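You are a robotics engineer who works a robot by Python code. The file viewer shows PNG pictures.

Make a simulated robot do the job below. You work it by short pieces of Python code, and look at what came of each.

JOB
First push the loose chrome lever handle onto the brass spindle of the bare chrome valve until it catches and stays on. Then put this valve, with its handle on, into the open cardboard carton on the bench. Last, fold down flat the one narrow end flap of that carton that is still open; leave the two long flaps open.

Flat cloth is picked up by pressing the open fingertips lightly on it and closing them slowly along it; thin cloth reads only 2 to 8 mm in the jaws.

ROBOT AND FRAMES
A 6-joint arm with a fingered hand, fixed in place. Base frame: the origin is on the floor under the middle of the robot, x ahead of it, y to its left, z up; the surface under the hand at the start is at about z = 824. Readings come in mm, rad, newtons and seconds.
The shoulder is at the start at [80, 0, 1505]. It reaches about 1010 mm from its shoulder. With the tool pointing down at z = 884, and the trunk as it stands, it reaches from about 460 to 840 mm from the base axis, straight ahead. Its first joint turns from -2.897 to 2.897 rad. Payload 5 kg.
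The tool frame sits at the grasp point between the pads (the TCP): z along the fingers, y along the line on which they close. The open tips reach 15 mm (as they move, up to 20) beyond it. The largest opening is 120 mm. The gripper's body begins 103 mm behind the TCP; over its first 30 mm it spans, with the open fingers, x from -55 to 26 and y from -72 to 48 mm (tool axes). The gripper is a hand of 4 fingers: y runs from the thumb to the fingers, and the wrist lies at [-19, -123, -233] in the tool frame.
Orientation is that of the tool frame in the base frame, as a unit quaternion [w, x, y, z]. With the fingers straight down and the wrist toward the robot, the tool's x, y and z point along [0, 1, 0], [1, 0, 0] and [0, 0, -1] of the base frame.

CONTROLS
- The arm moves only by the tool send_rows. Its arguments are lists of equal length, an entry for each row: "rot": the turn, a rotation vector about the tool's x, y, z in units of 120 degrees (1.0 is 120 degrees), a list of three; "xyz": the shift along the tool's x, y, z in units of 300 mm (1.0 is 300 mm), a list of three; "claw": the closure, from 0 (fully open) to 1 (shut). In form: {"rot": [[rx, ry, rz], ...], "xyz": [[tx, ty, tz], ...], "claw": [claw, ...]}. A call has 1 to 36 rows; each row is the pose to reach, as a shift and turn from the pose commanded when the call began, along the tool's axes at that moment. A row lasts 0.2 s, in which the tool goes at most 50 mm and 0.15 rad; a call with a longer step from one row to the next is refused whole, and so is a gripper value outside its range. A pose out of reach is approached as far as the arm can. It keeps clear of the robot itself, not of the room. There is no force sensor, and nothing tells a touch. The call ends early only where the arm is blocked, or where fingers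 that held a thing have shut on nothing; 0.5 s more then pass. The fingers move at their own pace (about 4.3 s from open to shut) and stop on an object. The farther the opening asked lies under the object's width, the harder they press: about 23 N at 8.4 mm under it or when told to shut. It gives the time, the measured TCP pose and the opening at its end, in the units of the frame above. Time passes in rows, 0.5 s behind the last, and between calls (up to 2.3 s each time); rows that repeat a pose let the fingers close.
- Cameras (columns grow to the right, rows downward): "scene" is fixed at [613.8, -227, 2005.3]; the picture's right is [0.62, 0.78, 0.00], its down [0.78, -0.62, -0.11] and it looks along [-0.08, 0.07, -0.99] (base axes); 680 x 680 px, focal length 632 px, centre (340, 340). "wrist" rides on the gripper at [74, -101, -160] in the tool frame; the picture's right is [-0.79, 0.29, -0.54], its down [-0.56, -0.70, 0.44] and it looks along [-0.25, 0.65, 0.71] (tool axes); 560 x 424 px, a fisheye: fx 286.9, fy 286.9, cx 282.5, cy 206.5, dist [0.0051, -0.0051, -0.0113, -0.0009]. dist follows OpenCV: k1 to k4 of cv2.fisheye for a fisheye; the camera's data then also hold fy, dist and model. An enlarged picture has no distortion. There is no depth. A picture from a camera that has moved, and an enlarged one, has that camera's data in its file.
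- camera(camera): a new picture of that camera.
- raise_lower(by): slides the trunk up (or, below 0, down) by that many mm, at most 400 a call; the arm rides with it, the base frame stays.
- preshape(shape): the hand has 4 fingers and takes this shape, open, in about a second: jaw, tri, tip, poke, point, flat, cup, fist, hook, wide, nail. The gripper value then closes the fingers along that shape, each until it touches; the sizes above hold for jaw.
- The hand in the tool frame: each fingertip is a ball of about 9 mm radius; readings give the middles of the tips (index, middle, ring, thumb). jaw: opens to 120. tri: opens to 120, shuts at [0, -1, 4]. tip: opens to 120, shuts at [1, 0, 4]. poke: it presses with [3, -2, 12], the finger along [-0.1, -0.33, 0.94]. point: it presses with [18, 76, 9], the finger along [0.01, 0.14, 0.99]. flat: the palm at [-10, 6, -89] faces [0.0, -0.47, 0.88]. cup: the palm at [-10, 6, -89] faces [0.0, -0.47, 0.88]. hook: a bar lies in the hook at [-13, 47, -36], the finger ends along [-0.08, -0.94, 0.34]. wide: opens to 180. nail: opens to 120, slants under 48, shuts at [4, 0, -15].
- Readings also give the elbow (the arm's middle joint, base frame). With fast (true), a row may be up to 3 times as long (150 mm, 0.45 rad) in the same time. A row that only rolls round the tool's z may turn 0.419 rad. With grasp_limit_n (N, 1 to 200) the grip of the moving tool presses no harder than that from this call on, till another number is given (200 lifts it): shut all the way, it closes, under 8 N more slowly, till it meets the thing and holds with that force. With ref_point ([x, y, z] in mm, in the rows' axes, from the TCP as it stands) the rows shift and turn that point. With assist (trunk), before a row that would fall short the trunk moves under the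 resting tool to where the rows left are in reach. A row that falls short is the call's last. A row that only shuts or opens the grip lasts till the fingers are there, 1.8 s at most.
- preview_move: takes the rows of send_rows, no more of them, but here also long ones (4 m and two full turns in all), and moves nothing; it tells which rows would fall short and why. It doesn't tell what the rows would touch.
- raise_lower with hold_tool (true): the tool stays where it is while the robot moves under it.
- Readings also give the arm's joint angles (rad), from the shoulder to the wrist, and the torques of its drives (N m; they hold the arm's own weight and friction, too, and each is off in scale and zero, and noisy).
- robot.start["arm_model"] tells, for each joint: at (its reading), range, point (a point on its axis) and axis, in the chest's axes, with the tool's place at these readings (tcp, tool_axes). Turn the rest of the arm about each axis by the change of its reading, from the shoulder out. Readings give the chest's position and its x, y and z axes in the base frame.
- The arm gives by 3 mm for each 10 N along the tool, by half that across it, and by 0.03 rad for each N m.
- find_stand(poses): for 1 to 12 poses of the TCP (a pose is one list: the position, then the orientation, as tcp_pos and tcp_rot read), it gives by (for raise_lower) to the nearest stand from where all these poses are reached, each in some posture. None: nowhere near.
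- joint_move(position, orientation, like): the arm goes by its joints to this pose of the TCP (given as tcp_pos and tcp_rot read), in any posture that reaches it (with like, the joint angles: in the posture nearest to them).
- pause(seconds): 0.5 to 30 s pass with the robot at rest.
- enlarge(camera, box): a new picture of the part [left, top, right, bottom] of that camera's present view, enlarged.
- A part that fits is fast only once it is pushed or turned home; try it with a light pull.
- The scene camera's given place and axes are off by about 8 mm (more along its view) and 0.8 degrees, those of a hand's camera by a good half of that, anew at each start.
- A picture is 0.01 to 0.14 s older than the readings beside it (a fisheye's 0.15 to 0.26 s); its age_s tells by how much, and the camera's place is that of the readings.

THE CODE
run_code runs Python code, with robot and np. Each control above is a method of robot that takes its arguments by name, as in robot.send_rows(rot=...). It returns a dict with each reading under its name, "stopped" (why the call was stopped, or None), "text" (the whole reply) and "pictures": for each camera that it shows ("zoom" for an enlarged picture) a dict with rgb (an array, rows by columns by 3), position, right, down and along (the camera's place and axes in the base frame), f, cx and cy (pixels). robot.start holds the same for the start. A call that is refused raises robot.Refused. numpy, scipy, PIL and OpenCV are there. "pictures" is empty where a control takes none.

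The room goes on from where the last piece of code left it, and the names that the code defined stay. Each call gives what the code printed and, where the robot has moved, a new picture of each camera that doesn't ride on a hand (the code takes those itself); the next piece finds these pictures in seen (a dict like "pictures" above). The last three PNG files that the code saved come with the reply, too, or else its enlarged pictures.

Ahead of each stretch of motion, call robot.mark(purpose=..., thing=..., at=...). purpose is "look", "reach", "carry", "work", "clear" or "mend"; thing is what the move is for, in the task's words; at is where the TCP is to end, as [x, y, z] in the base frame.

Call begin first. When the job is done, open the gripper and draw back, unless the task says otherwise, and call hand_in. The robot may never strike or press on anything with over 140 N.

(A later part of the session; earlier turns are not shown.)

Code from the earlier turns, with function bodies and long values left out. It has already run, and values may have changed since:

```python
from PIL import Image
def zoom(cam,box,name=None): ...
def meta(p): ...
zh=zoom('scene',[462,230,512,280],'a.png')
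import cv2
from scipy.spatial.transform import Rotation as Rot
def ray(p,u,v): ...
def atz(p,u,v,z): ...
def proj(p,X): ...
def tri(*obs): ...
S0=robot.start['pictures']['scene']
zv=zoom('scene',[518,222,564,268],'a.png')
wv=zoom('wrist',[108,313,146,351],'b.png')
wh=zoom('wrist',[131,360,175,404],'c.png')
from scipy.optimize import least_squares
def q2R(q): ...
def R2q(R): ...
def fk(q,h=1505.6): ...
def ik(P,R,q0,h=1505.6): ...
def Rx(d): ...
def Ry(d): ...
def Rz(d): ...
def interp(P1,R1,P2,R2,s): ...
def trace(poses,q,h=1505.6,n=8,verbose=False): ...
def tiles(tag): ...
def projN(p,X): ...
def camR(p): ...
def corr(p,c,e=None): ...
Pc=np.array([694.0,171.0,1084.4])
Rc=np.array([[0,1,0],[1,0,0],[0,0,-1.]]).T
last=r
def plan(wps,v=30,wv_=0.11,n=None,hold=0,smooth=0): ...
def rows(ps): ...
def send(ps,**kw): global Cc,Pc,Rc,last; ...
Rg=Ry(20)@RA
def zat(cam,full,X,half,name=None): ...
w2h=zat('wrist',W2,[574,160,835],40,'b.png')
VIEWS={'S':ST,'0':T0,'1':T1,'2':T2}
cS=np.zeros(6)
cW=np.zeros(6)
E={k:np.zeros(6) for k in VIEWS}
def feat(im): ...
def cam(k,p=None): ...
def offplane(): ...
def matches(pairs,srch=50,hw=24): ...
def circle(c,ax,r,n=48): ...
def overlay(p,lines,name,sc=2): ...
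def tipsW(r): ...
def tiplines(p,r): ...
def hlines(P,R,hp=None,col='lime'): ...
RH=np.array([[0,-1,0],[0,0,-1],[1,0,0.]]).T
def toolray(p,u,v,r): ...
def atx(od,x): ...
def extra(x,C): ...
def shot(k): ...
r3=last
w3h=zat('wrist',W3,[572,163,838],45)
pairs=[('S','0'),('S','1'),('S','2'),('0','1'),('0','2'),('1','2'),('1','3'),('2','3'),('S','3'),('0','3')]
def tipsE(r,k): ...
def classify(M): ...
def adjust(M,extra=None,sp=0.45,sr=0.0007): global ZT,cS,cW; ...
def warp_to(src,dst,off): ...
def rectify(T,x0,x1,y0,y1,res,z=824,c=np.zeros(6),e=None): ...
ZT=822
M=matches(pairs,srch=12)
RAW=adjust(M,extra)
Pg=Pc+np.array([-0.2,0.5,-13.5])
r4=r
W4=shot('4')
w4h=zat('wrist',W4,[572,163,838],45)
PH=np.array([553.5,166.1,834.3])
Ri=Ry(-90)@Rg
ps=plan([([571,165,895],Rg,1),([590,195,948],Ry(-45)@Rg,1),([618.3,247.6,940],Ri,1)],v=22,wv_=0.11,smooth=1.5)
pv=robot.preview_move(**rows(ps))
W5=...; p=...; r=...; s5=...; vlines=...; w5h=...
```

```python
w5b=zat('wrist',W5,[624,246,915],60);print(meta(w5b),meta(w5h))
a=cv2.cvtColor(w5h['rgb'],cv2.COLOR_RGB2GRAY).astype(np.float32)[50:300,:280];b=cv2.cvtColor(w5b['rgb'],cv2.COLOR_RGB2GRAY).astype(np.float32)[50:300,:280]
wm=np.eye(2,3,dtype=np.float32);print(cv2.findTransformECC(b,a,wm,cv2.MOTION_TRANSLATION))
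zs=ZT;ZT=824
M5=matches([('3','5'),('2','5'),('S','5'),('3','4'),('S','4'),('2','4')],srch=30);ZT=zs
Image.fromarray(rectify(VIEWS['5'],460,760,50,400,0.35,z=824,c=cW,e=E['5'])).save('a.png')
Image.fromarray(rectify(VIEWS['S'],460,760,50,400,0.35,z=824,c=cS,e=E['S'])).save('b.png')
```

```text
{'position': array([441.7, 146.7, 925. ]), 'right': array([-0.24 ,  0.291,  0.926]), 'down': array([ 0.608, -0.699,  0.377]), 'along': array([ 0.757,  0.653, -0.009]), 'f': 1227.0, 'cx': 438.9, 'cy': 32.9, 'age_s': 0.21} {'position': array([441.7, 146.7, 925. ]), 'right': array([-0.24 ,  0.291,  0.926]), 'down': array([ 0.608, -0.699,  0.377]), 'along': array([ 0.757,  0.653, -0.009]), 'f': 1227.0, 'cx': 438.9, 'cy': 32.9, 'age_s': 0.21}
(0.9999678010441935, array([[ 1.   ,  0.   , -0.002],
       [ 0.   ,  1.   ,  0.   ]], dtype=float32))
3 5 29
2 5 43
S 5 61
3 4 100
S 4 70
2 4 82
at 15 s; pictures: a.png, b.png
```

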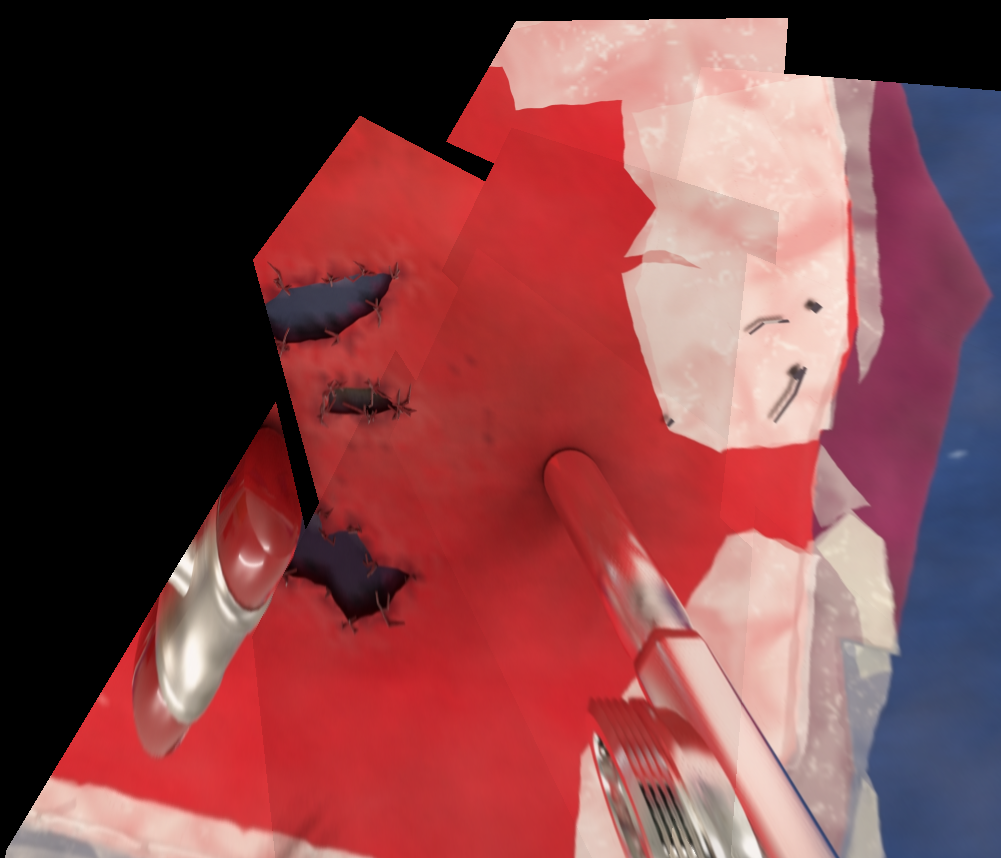

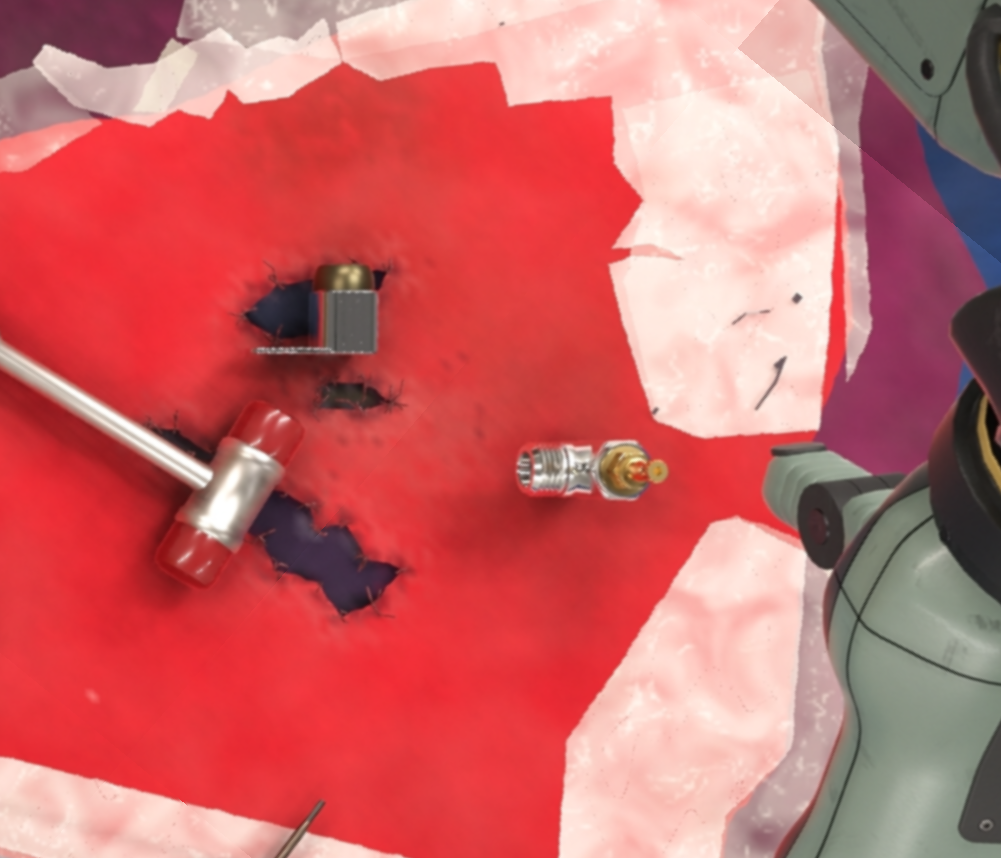

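```python
M+=M5
PTS=[[('S',zv,472,231),('0',wv,242,224),('5',w5h,480/2,440/2)]]
def extra2(x,C):
    out=list(extra(x,C))
    for obs in PTS:
        A=np.zeros((3,3));b=np.zeros(3);R=[]
        for k,p,u,v in obs:
            q=dict(C[k]);q.update(f=p['f'],cx=p['cx'],cy=p['cy'])
            o,d=ray(q,u,v);Mm=np.eye(3)-np.outer(d,d);A+=Mm;b+=Mm@o;R.append((o,Mm))
        X=np.linalg.solve(A,b)
        for o,Mm in R: out+=list(Mm@(X-o)/0.05)
    return np.array(out)
RAW=adjust(M,extra2,sp=0.9,sr=0.002)
for a,b,X,dz,n,pe in RAW: print(a,b,np.median(abs(pe)).round(2),end='; ')
SP,res=tri(*[(cam(k,p),u,v) for k,p,u,v in PTS[0]]);print('\nSP',SP,res)
def upright(p,C,half,px=1000):
    o=p['position'];al=np.array(C,float)-o;D=np.linalg.norm(al);al/=D
    rt=np.cross(al,[0,0,1]);rt/=np.linalg.norm(rt);dn=np.cross(al,rt)
    q=dict(position=o,right=rt,down=dn,along=al,f=px/2/half*D,cx=px/2,cy=px/2)
    u,v=np.meshgrid(np.arange(px)+.5,np.arange(px)+.5)
    X=o+((u-q['cx'])/q['f'])[...,None]*rt+((v-q['cy'])/q['f'])[...,None]*dn+al
    uu,vv,_=projN(p,X)
    q['rgb']=cv2.remap(p['rgb'],(uu-.5).astype(np.float32),(vv-.5).astype(np.float32),cv2.INTER_CUBIC)
    return q
w5c=zat('wrist',W5,[624,240,930],48);w5v=zat('wrist',W5,[624,240,868],70)
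U5=upright(cam('5',w5c),[SP[0],SP[1],928],33.333);overlay(U5,[(np.array([SP,SP+[0,0,60]]),'cyan')],'a.png',1)
U5v=upright(cam('5',w5v),[SP[0],SP[1],866],50);overlay(U5v,vlines(SP),'b.png',1)
US5=upright(cam('S',s5),[SP[0],SP[1]-10,953],33.333);overlay(US5,[(np.array([SP,SP+[0,0,50]]),'cyan')],'c.png',1);
```

```text
cS [-1.38   2.627  9.954] [-0.345  0.322  0.474] 
cW [1.284 1.12  1.306] [-0.167 -0.579 -0.069] sd [0.285 0.299 0.729] [0.065 0.066 0.078] ZT 819.41 0.76
0 [-0.333  1.07   0.685] [ 0.049 -0.107 -0.05 ]
1 [ 0.722  0.616 -0.972] [-0.002 -0.044 -0.01 ]
2 [-0.356 -0.284 -0.978] [-0.045  0.012  0.025]
3 [ 0.661 -0.211  1.553] [ 0.003  0.062 -0.02 ]
4 [-0.192 -0.19   0.333] [-0.018 -0.045  0.138]
5 [-0.522 -0.946 -0.416] [-0.077  0.061 -0.103]
S 0 0.07; S 1 0.09; S 2 0.12; 0 1 0.05; 0 2 0.13; 1 2 0.06; 1 3 0.15; 2 3 0.06; S 3 0.1; 0 3 0.09; 3 5 0.12; 2 5 0.13; S 5 0.26; 3 4 0.07; S 4 0.11; 2 4 0.07; 
SP [623.5 245.9 903.6] [0.0, 0.0, 0.0]
at 15 s; pictures: a.png, b.png, c.png
```

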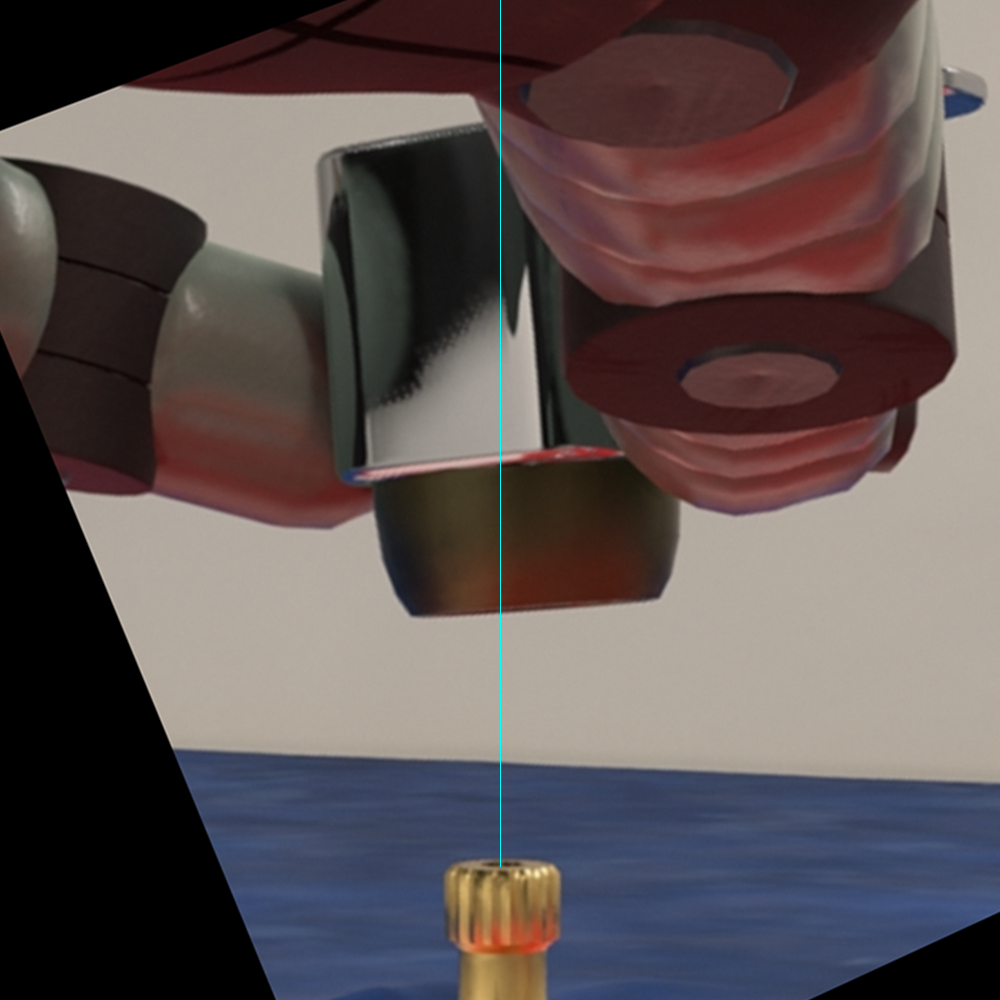

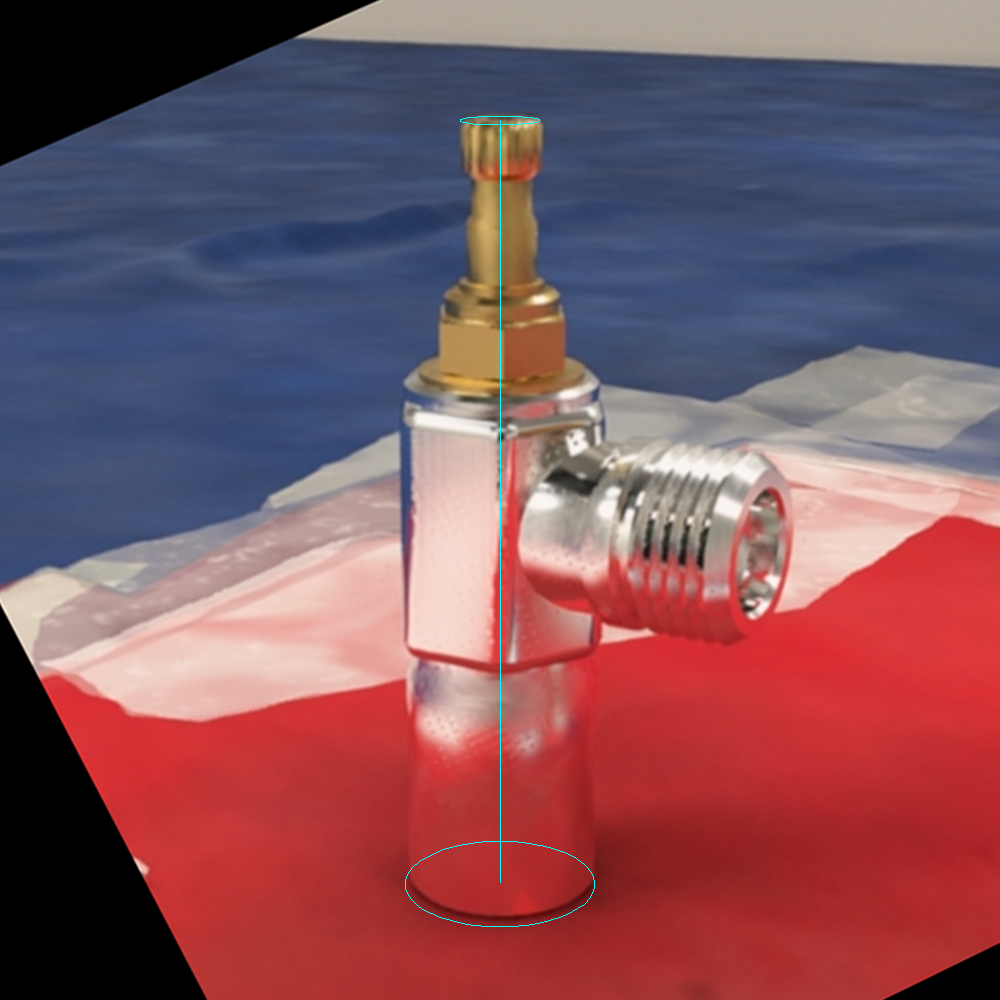

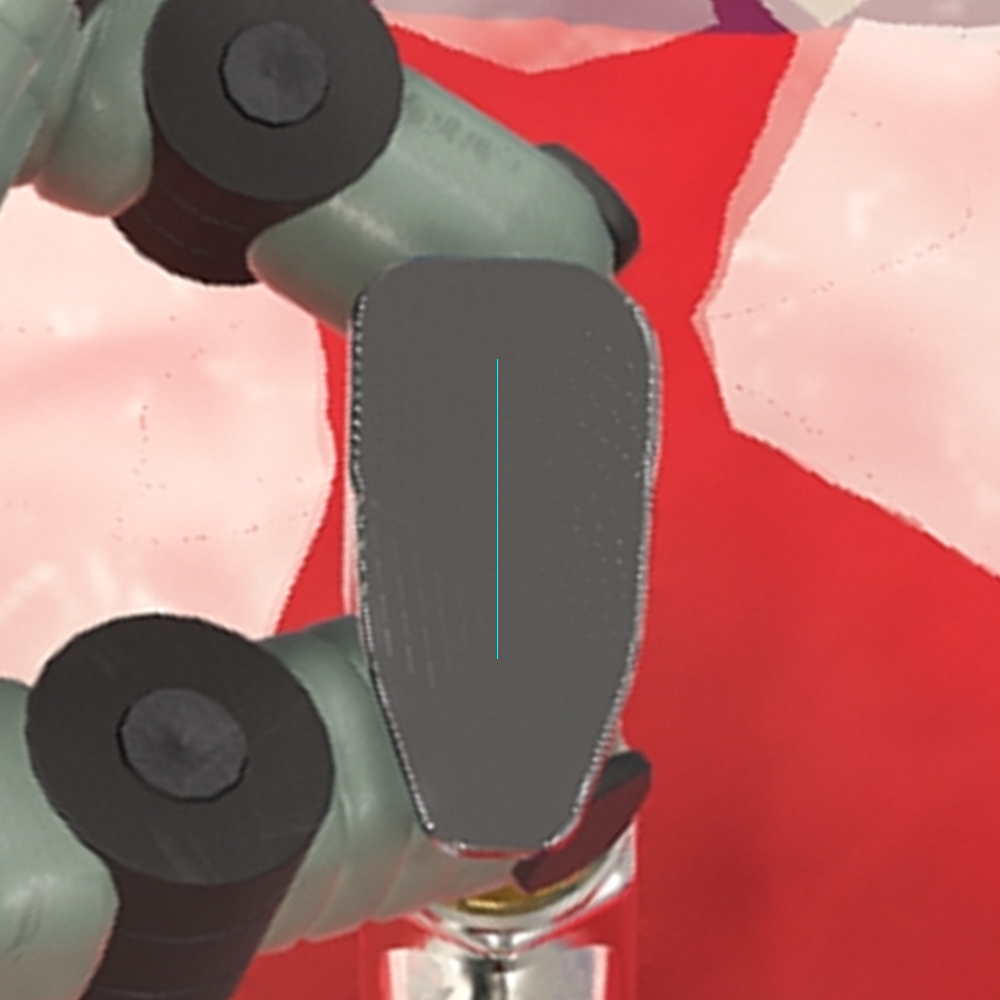

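```python
from scipy.spatial import ConvexHull
U3=upright(cam('3',w3h),[570,160,835],33.333);Image.fromarray(U3['rgb']).save('a.png')
U2=upright(cam('2',w2h),[570,160,835],33.333);Image.fromarray(U2['rgb']).save('b.png')
U0=upright(cam('0',wh),[570,160,835],33.333);Image.fromarray(U0['rgb']).save('c.png')
```

```text
at 15 s; pictures: a.png, b.png, c.png
```

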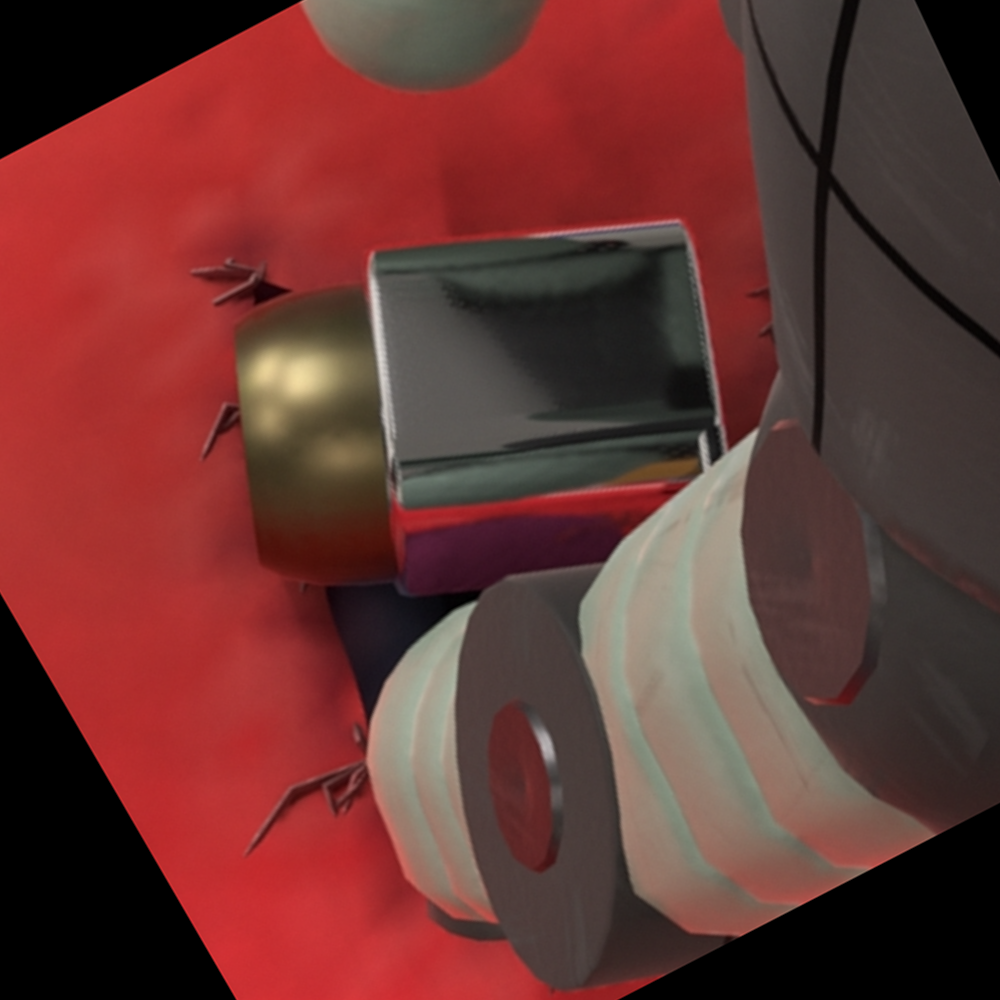

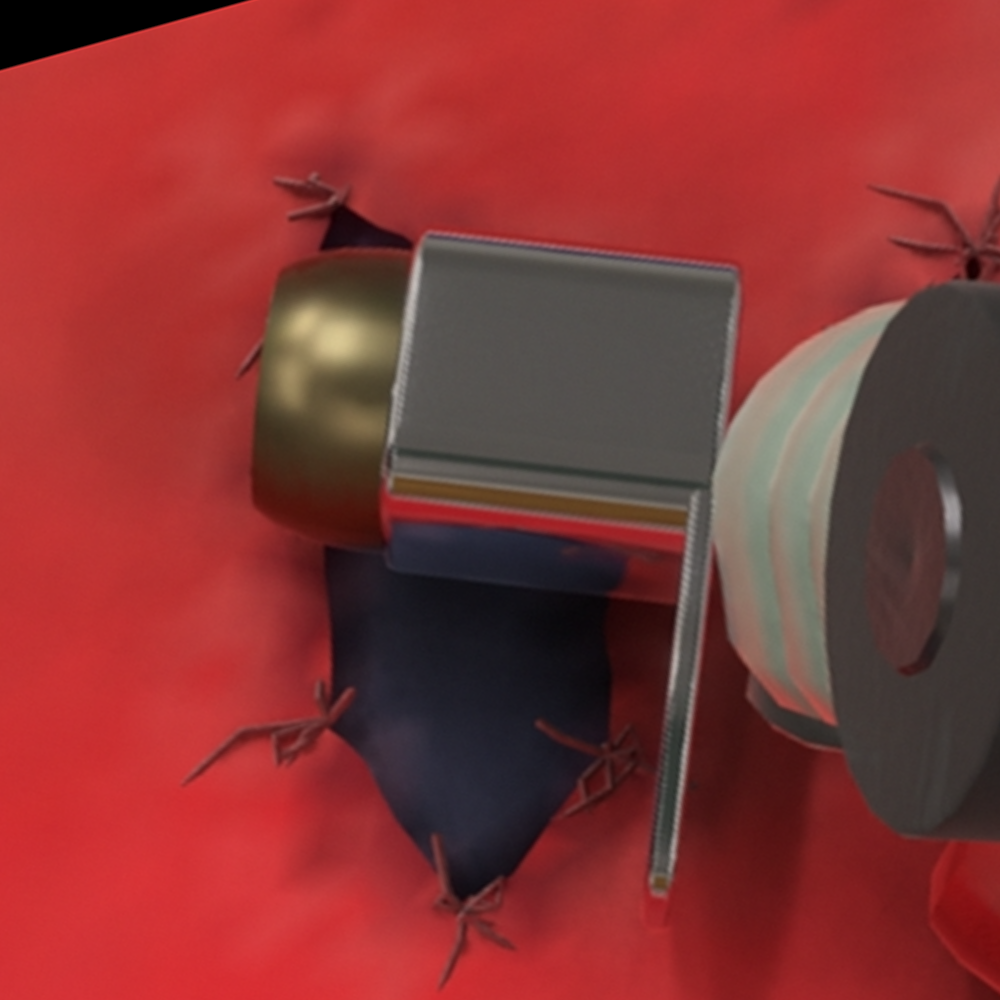

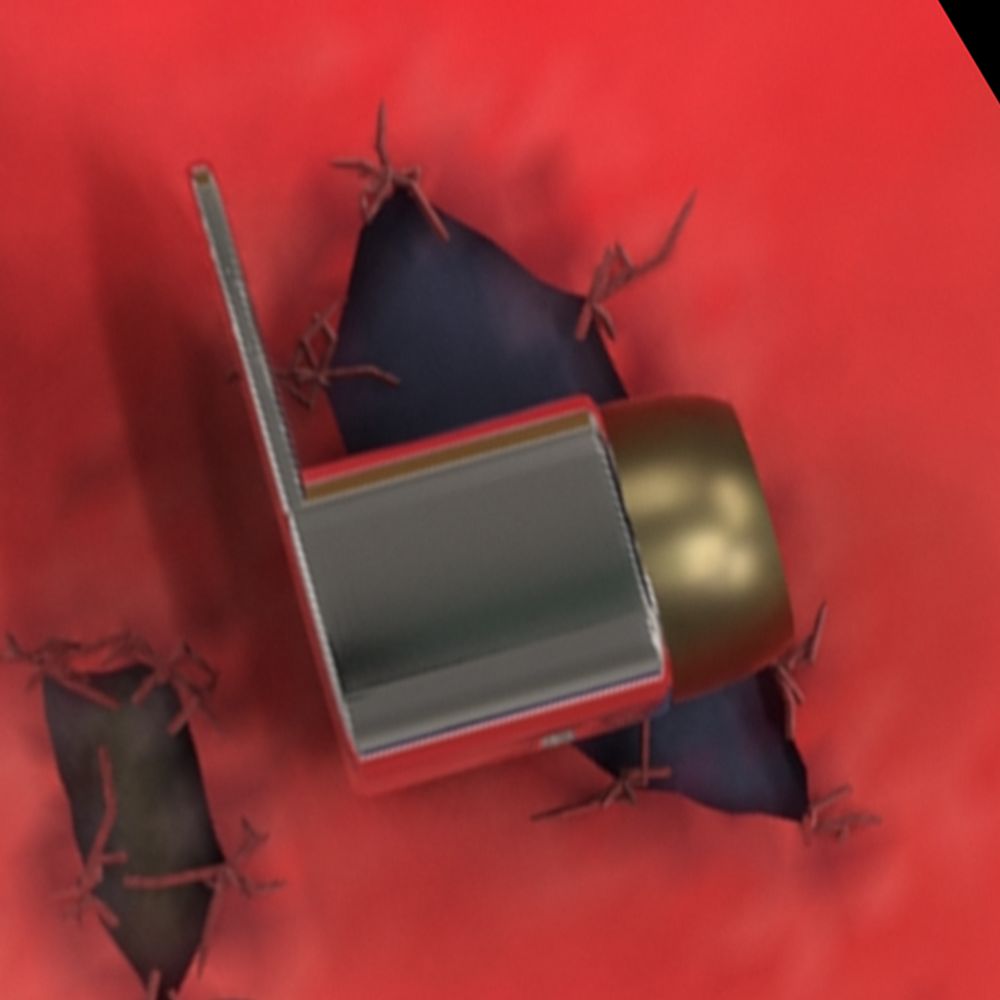

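```python
def parts(m):
    a,b,n,z0,z1,rc,lv=m
    t=np.linspace(0,2*np.pi,97)[:-1];r=(abs(np.cos(t))**n+abs(np.sin(t))**n)**(-1/n)
    def sq(d,z): return np.c_[(a-d)*r*np.cos(t),(b-d)*r*np.sin(t),np.full(len(t),z)]
    hub=np.r_[sq(.5,z0),sq(0,z0+.5),sq(0,z1-.4),sq(.4,z1)]
    cup=np.r_[circle([0,0,0],[0,0,1],rc),circle([0,0,3.5],[0,0,1],rc+1.35),circle([0,0,6.5],[0,0,1],rc+1.8),circle([0,0,z0],[0,0,1],rc+1.8)]
    plate=np.r_[sq(0,z1-.4),sq(.4,z1),[[lv-d,s*(3.0),z] for s in(-1,1) for d,z in((.4,z1),(0,z1-.4),(0,z1-1.4),(.4,z1-1.8))],[[lv-1.8,s*5.2,z] for s in(-1,1) for z in (z1-.3,z1-1.5)]]
    return dict(hub=hub,cup=cup,plate=plate)
def sd(p,X,uv):
    u,v,_=projN(p,X);H=ConvexHull(np.c_[u,v]);uv=np.array(uv,float)
    return (uv@H.equations[:,:2].T+H.equations[:,2]).max(1)
def hull_lines(p,P,R,m):
    out=[]
    for k,X in parts(m).items():
        X=X@R.T+P;u,v,_=projN(p,X);H=ConvexHull(np.c_[u,v]);out.append((X[np.r_[H.vertices,H.vertices[0]]],'lime'))
    return out
OT=[(U3,'hub',[(400,246),(670,220),(430,594),(470,592),(372,330),(385,470),(700,280),(720,400)]),
    (U3,'cup',[(238,345),(247,450),(257,550),(270,303),(340,287),(285,578),(345,584)]),
    (U2,'hub',[(440,230),(720,262),(420,574),(590,596),(735,340),(406,300),(388,470)]),
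    (U2,'cup',[(275,290),(254,480),(330,252),(280,526),(370,550),(385,249)]),
    (U2,'plate',[(657,928),(680,830),(700,650)]),
    (U0,'hub',[(360,453),(570,396),(400,791),(620,730),(320,660),(650,560)]),
    (U0,'cup',[(745,440),(790,620),(690,396),(740,680)]),
    (U0,'plate',[(200,162),(225,300)])]
O5=[(U5,'cup',[(430,616),(540,611),(645,601),(397,590),(376,510),(672,565),(679,510)]),
    (U5,'hub',[(317,190),(322,260),(328,350),(334,440),(400,139),(470,125),(400,482),(350,484)]),
    (U5,'plate',[(988,92),(960,68)]),
    (US5,'hub',[(349,340),(663,390),(470,255),(540,255),(343,560),(380,272),(625,290)]),
    (US5,'plate',[(500,860),(423,828),(580,828),(349,400)])]
def res_of(O,P,R,m):
    pr=parts(m);return np.concatenate([sd(p,pr[k]@R.T+P,uv) for p,k,uv in O])
RHI=Ry(-90)@RH
def f(x):
    m=x[:7]
    return np.r_[res_of(OT,x[7:10],Rot.from_rotvec(x[10:13]).as_matrix()@RH,m),res_of(O5,x[13:16],Rot.from_rotvec(x[16:19]).as_matrix()@RHI,m),x[10]/.01,x[11]/.003]/2
s=least_squares(f,np.r_[10.4,10.4,4,8.8,30.2,8.3,34,553.5,166,834.5,0,0,0,623.5,243.3,920.7,-.08,.02,0],loss='soft_l1',diff_step=None)
x=s.x;MH=x[:7];print('model',MH);print('table',x[7:10],np.degrees(x[10:13]));print('now',x[13:16],np.degrees(x[16:19]),'SP',SP)
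print('sd',np.sqrt(np.diag(np.linalg.inv(s.jac.T@s.jac))));print((s.fun*2).round(0))
P5=x[13:16];R5=Rot.from_rotvec(x[16:19]).as_matrix()@RHI
overlay(U5,hull_lines(U5,P5,R5,MH),'a.png',1);overlay(US5,hull_lines(US5,P5,R5,MH),'b.png',1)
UV=upright(cam('S',zv),[SP[0],SP[1],895],20);overlay(UV,vlines(SP),'c.png',1);
```

```text
model [ 9.979 10.536  5.759  8.965 30.44   8.354 34.159]
table [553.788 166.056 835.218] [ 4.445  0.029 -0.138]
now [623.346 243.42  920.763] [-3.429  1.222 -1.772] SP [623.5 245.9 903.6]
sd [0.162 0.094 0.814 0.101 0.082 0.051 0.353 0.06  0.075 0.148 0.011 0.004
 0.004 0.2   0.15  0.089 0.009 0.007 0.007]
[ -0.  -1.  -6.  -4.  -2.  -1.  -0.   1.  -0.   0.   2.   0.  -4.   4.
   1.   2.   2.  -1.   1.   0.   1.  -4.   0.  -1.   0.   3.  -1.  -0.
  -8.   3.   2.   0.   0.  -1.  -2.   0.   9.   0.  -2.   0.   1. -11.
  -3.   1.  -0.  -4.  -2.  -1.   1.  -1.   9.   6.   4.   1.  -0.   3.
  -1.   4.  -5.  12.  -1.   1.  -0.   1.   0. -10. -25.  10.   1.   2.
  -2.   8.   0.]
at 15 s; pictures: a.png, b.png, c.png
```

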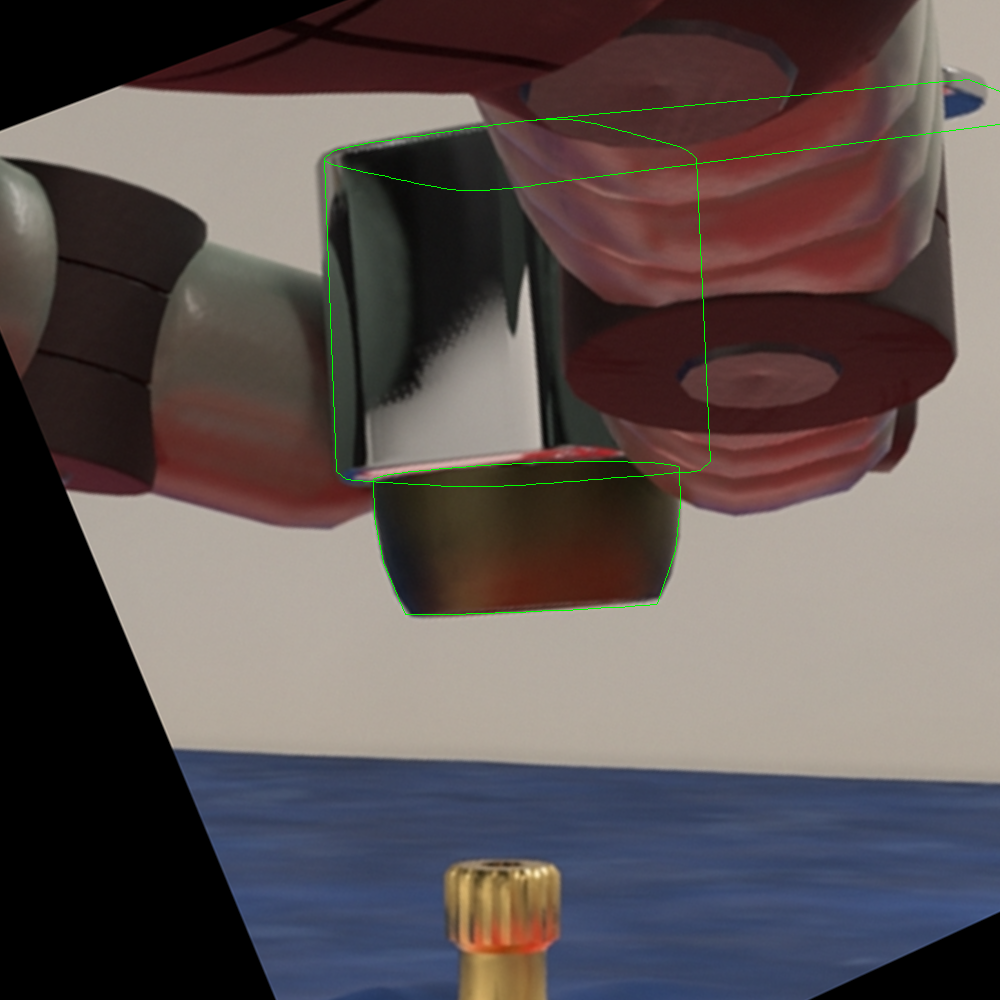

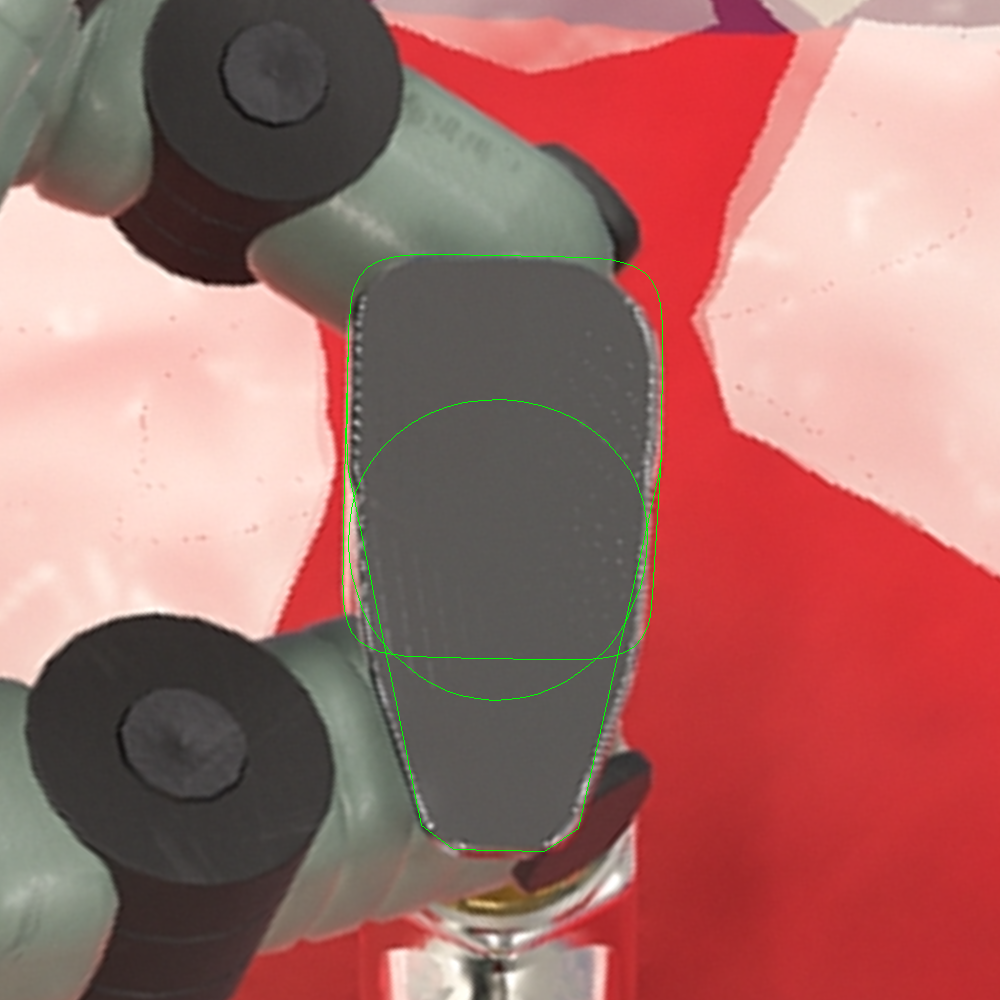

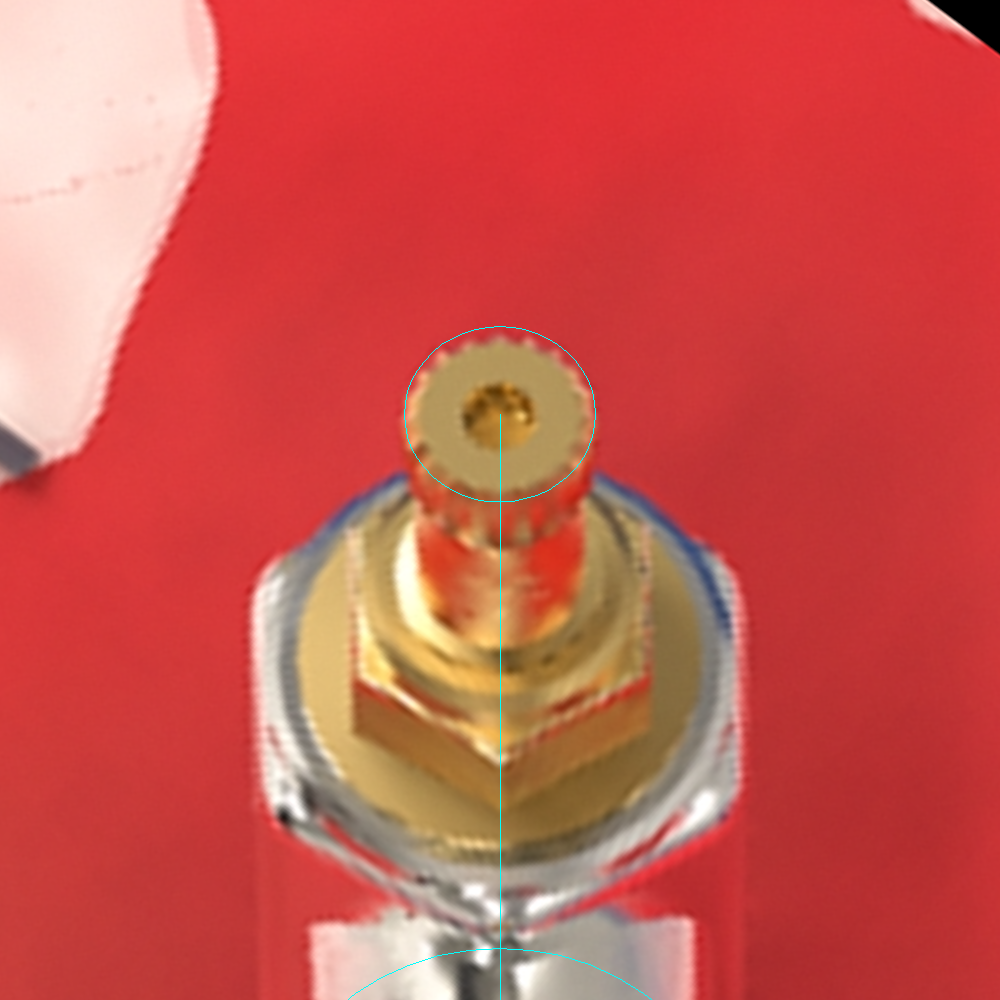

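```python
a=warp_to(s5,zv,.5)
ga=cv2.cvtColor(a,cv2.COLOR_RGB2GRAY).astype(np.float32)[350:520,130:310];gb=cv2.cvtColor(zv['rgb'],cv2.COLOR_RGB2GRAY).astype(np.float32)[350:520,130:310]
wm=np.eye(2,3,dtype=np.float32);print('valve shift px (8 px/mm)',cv2.findTransformECC(gb,ga,wm,cv2.MOTION_TRANSLATION))
def about(point_from_tcp,dR,shift):
    return Pc+point_from_tcp-dR@point_from_tcp+np.array(shift,float),dR@Rc
mouth=np.array([623.45,243.4,920.8])-np.array([618.2,247.4,938.8])
dR=Rz(0.7)@Ry(-1.1)@Rx(4.8)
Pn,Rn=about(mouth,dR,[0.1,2.4,-13.6])
r=send(plan([(Pn,Rn,1)],n=5,hold=2));r6=r
W6=shot('6')
w6c=zat('wrist',W6,[624,240,915],48);w6v=zat('wrist',W6,[624,240,868],70)
s6=zat('scene',cam('S',S0),[624,240,930],40)
U6=upright(cam('6',w6c),[SP[0],SP[1],912],33.333);overlay(U6,[(np.array([SP,SP+[0,0,60]]),'cyan')],'a.png',1)
US6=upright(cam('S',s6),[SP[0],SP[1]-10,938],33.333);overlay(US6,[(np.array([SP,SP+[0,0,34]]),'cyan')],'b.png',1);
```

```text
valve shift px (8 px/mm) (0.926923399761795, array([[ 1.   ,  0.   , -0.273],
       [ 0.   ,  1.   ,  0.001]], dtype=float32))
time_s: 16.7
tcp_pos: [618.5, 249.1, 925.2]
tcp_rot: [0.582, 0.016, 0.812, 0.037]
gripper_width: 14.4
shape: tip
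fingertips: [[1.6, 15.2, 5.1], [-10.8, -1.7, -70.4], [-34.0, -5.0, -78.3], [3.0, -19.8, 4.2]]
joint angles: [-0.339, -0.086, 0.0, 1.752, 0.869, -0.475, -2.197]
joint torques: [-1.2, 10.99, 0.75, 9.38, 0.53, 0.95, 0.15]
elbow: [83.3, 1.4, 1017.6]
joints allow a turn about the tool's z of: [0.175, -2.443]
trunk travel left (down, up): [-704.0, 136.0]
chest position: [1.1, -0.0, 1425.6]
chest axes: [[1.0, 0.0, -0.0001], [0.0, 1.0, -0.0001], [0.0001, 0.0001, 1.0]]
stopped None
cmd [618.  248.4 926.6] err [ 0.5  0.7 -1.4] rot err deg [-0.28 -0.2   0.17]
at 17 s; pictures: scene, a.png, b.png
```

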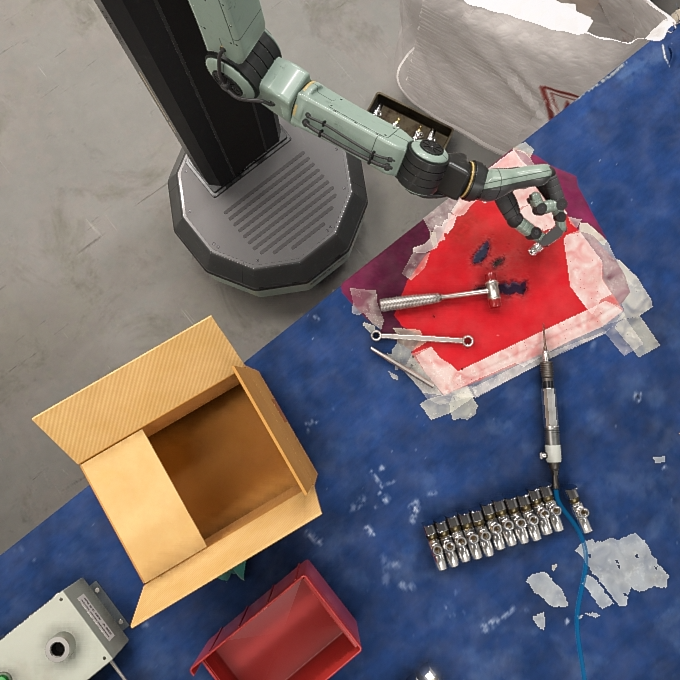

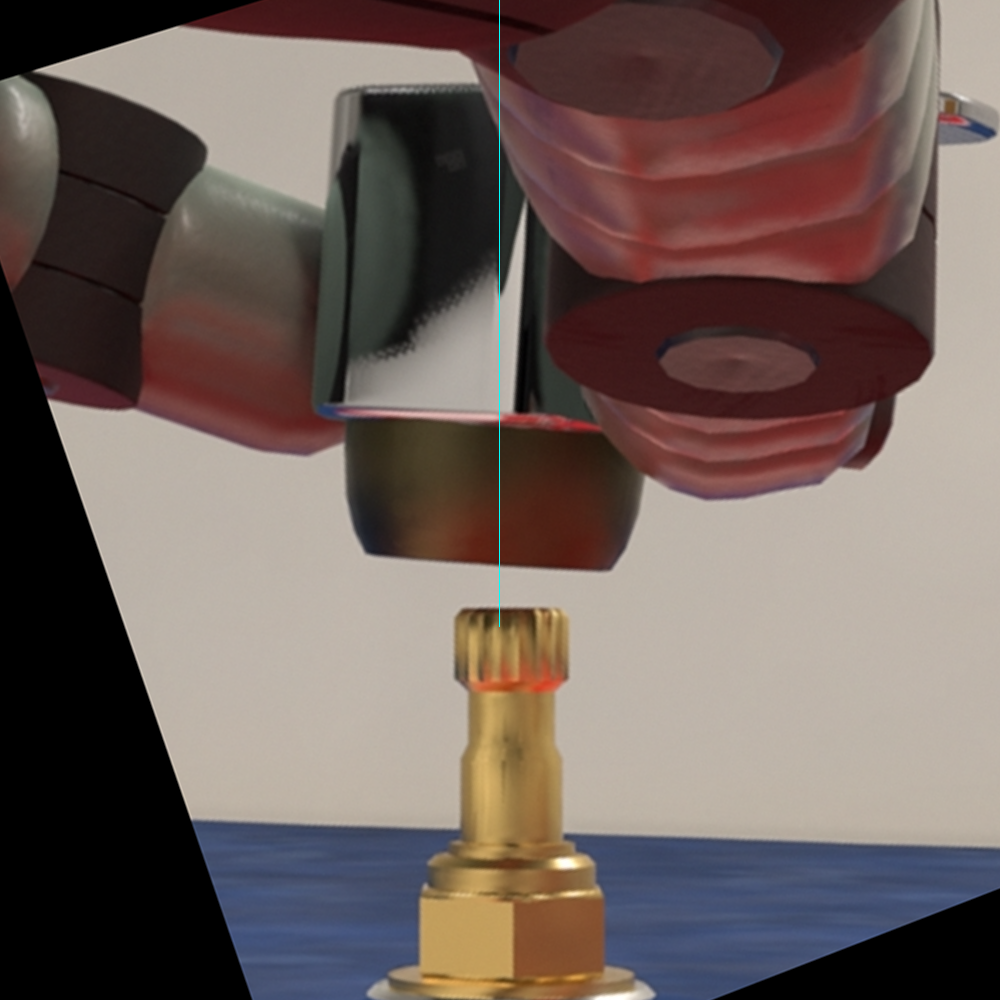

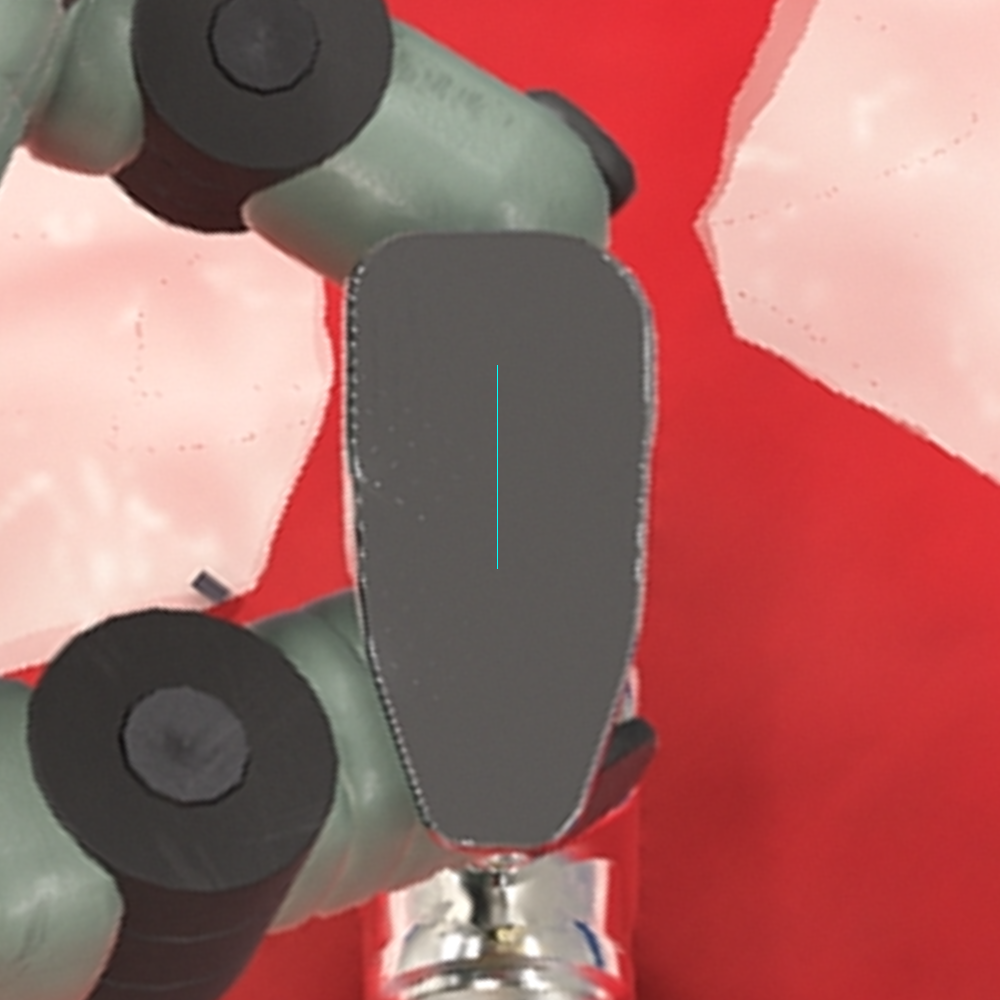

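```python
def look(k,zc=912,zs=938,names=('a.png','b.png')):
    Wk=robot.camera(camera='wrist')['pictures']['wrist'];E.setdefault(k,np.zeros(6))
    wc=zat('wrist',Wk,[624,240,zc+3],48);sc=zat('scene',cam('S',S0),[624,240,930],40)
    U=upright(cam(k,wc),[SP[0],SP[1],zc],33.333);US=upright(cam('S',sc),[SP[0],SP[1]-10,zs],33.333)
    a=overlay(U,[(np.array([SP,SP+[0,0,60]]),'cyan')],names[0],1);b=overlay(US,[(np.array([SP,[SP[0],SP[1],zs]]),'cyan')],names[1],1)
    print('ages',wc['age_s'],sc['age_s'])
    return U,US,wc,sc
L6a=look('6',names=('c.png',None))
r=robot.pause(seconds=0.5);print(r['text'])
L6b=look('6')
```

```text
ages 0.197 0.039
time_s: 17.2
tcp_pos: [618.5, 249.1, 925.2]
tcp_rot: [0.582, 0.016, 0.812, 0.037]
gripper_width: 14.4
shape: tip
fingertips: [[1.6, 15.2, 5.1], [-10.8, -1.7, -70.4], [-34.0, -5.0, -78.3], [3.0, -19.8, 4.2]]
joint angles: [-0.339, -0.086, 0.0, 1.752, 0.869, -0.475, -2.196]
joint torques: [-1.64, 11.36, -0.33, 10.27, 0.62, 1.0, 0.08]
elbow: [83.3, 1.4, 1017.6]
trunk travel left (down, up): [-704.0, 136.0]
chest position: [1.1, -0.0, 1425.6]
chest axes: [[1.0, 0.0, -0.0001], [0.0, 1.0, -0.0001], [0.0001, 0.0001, 1.0]]
ages 0.208 0.05
at 17 s; pictures: scene, c.png, a.png, b.png
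```

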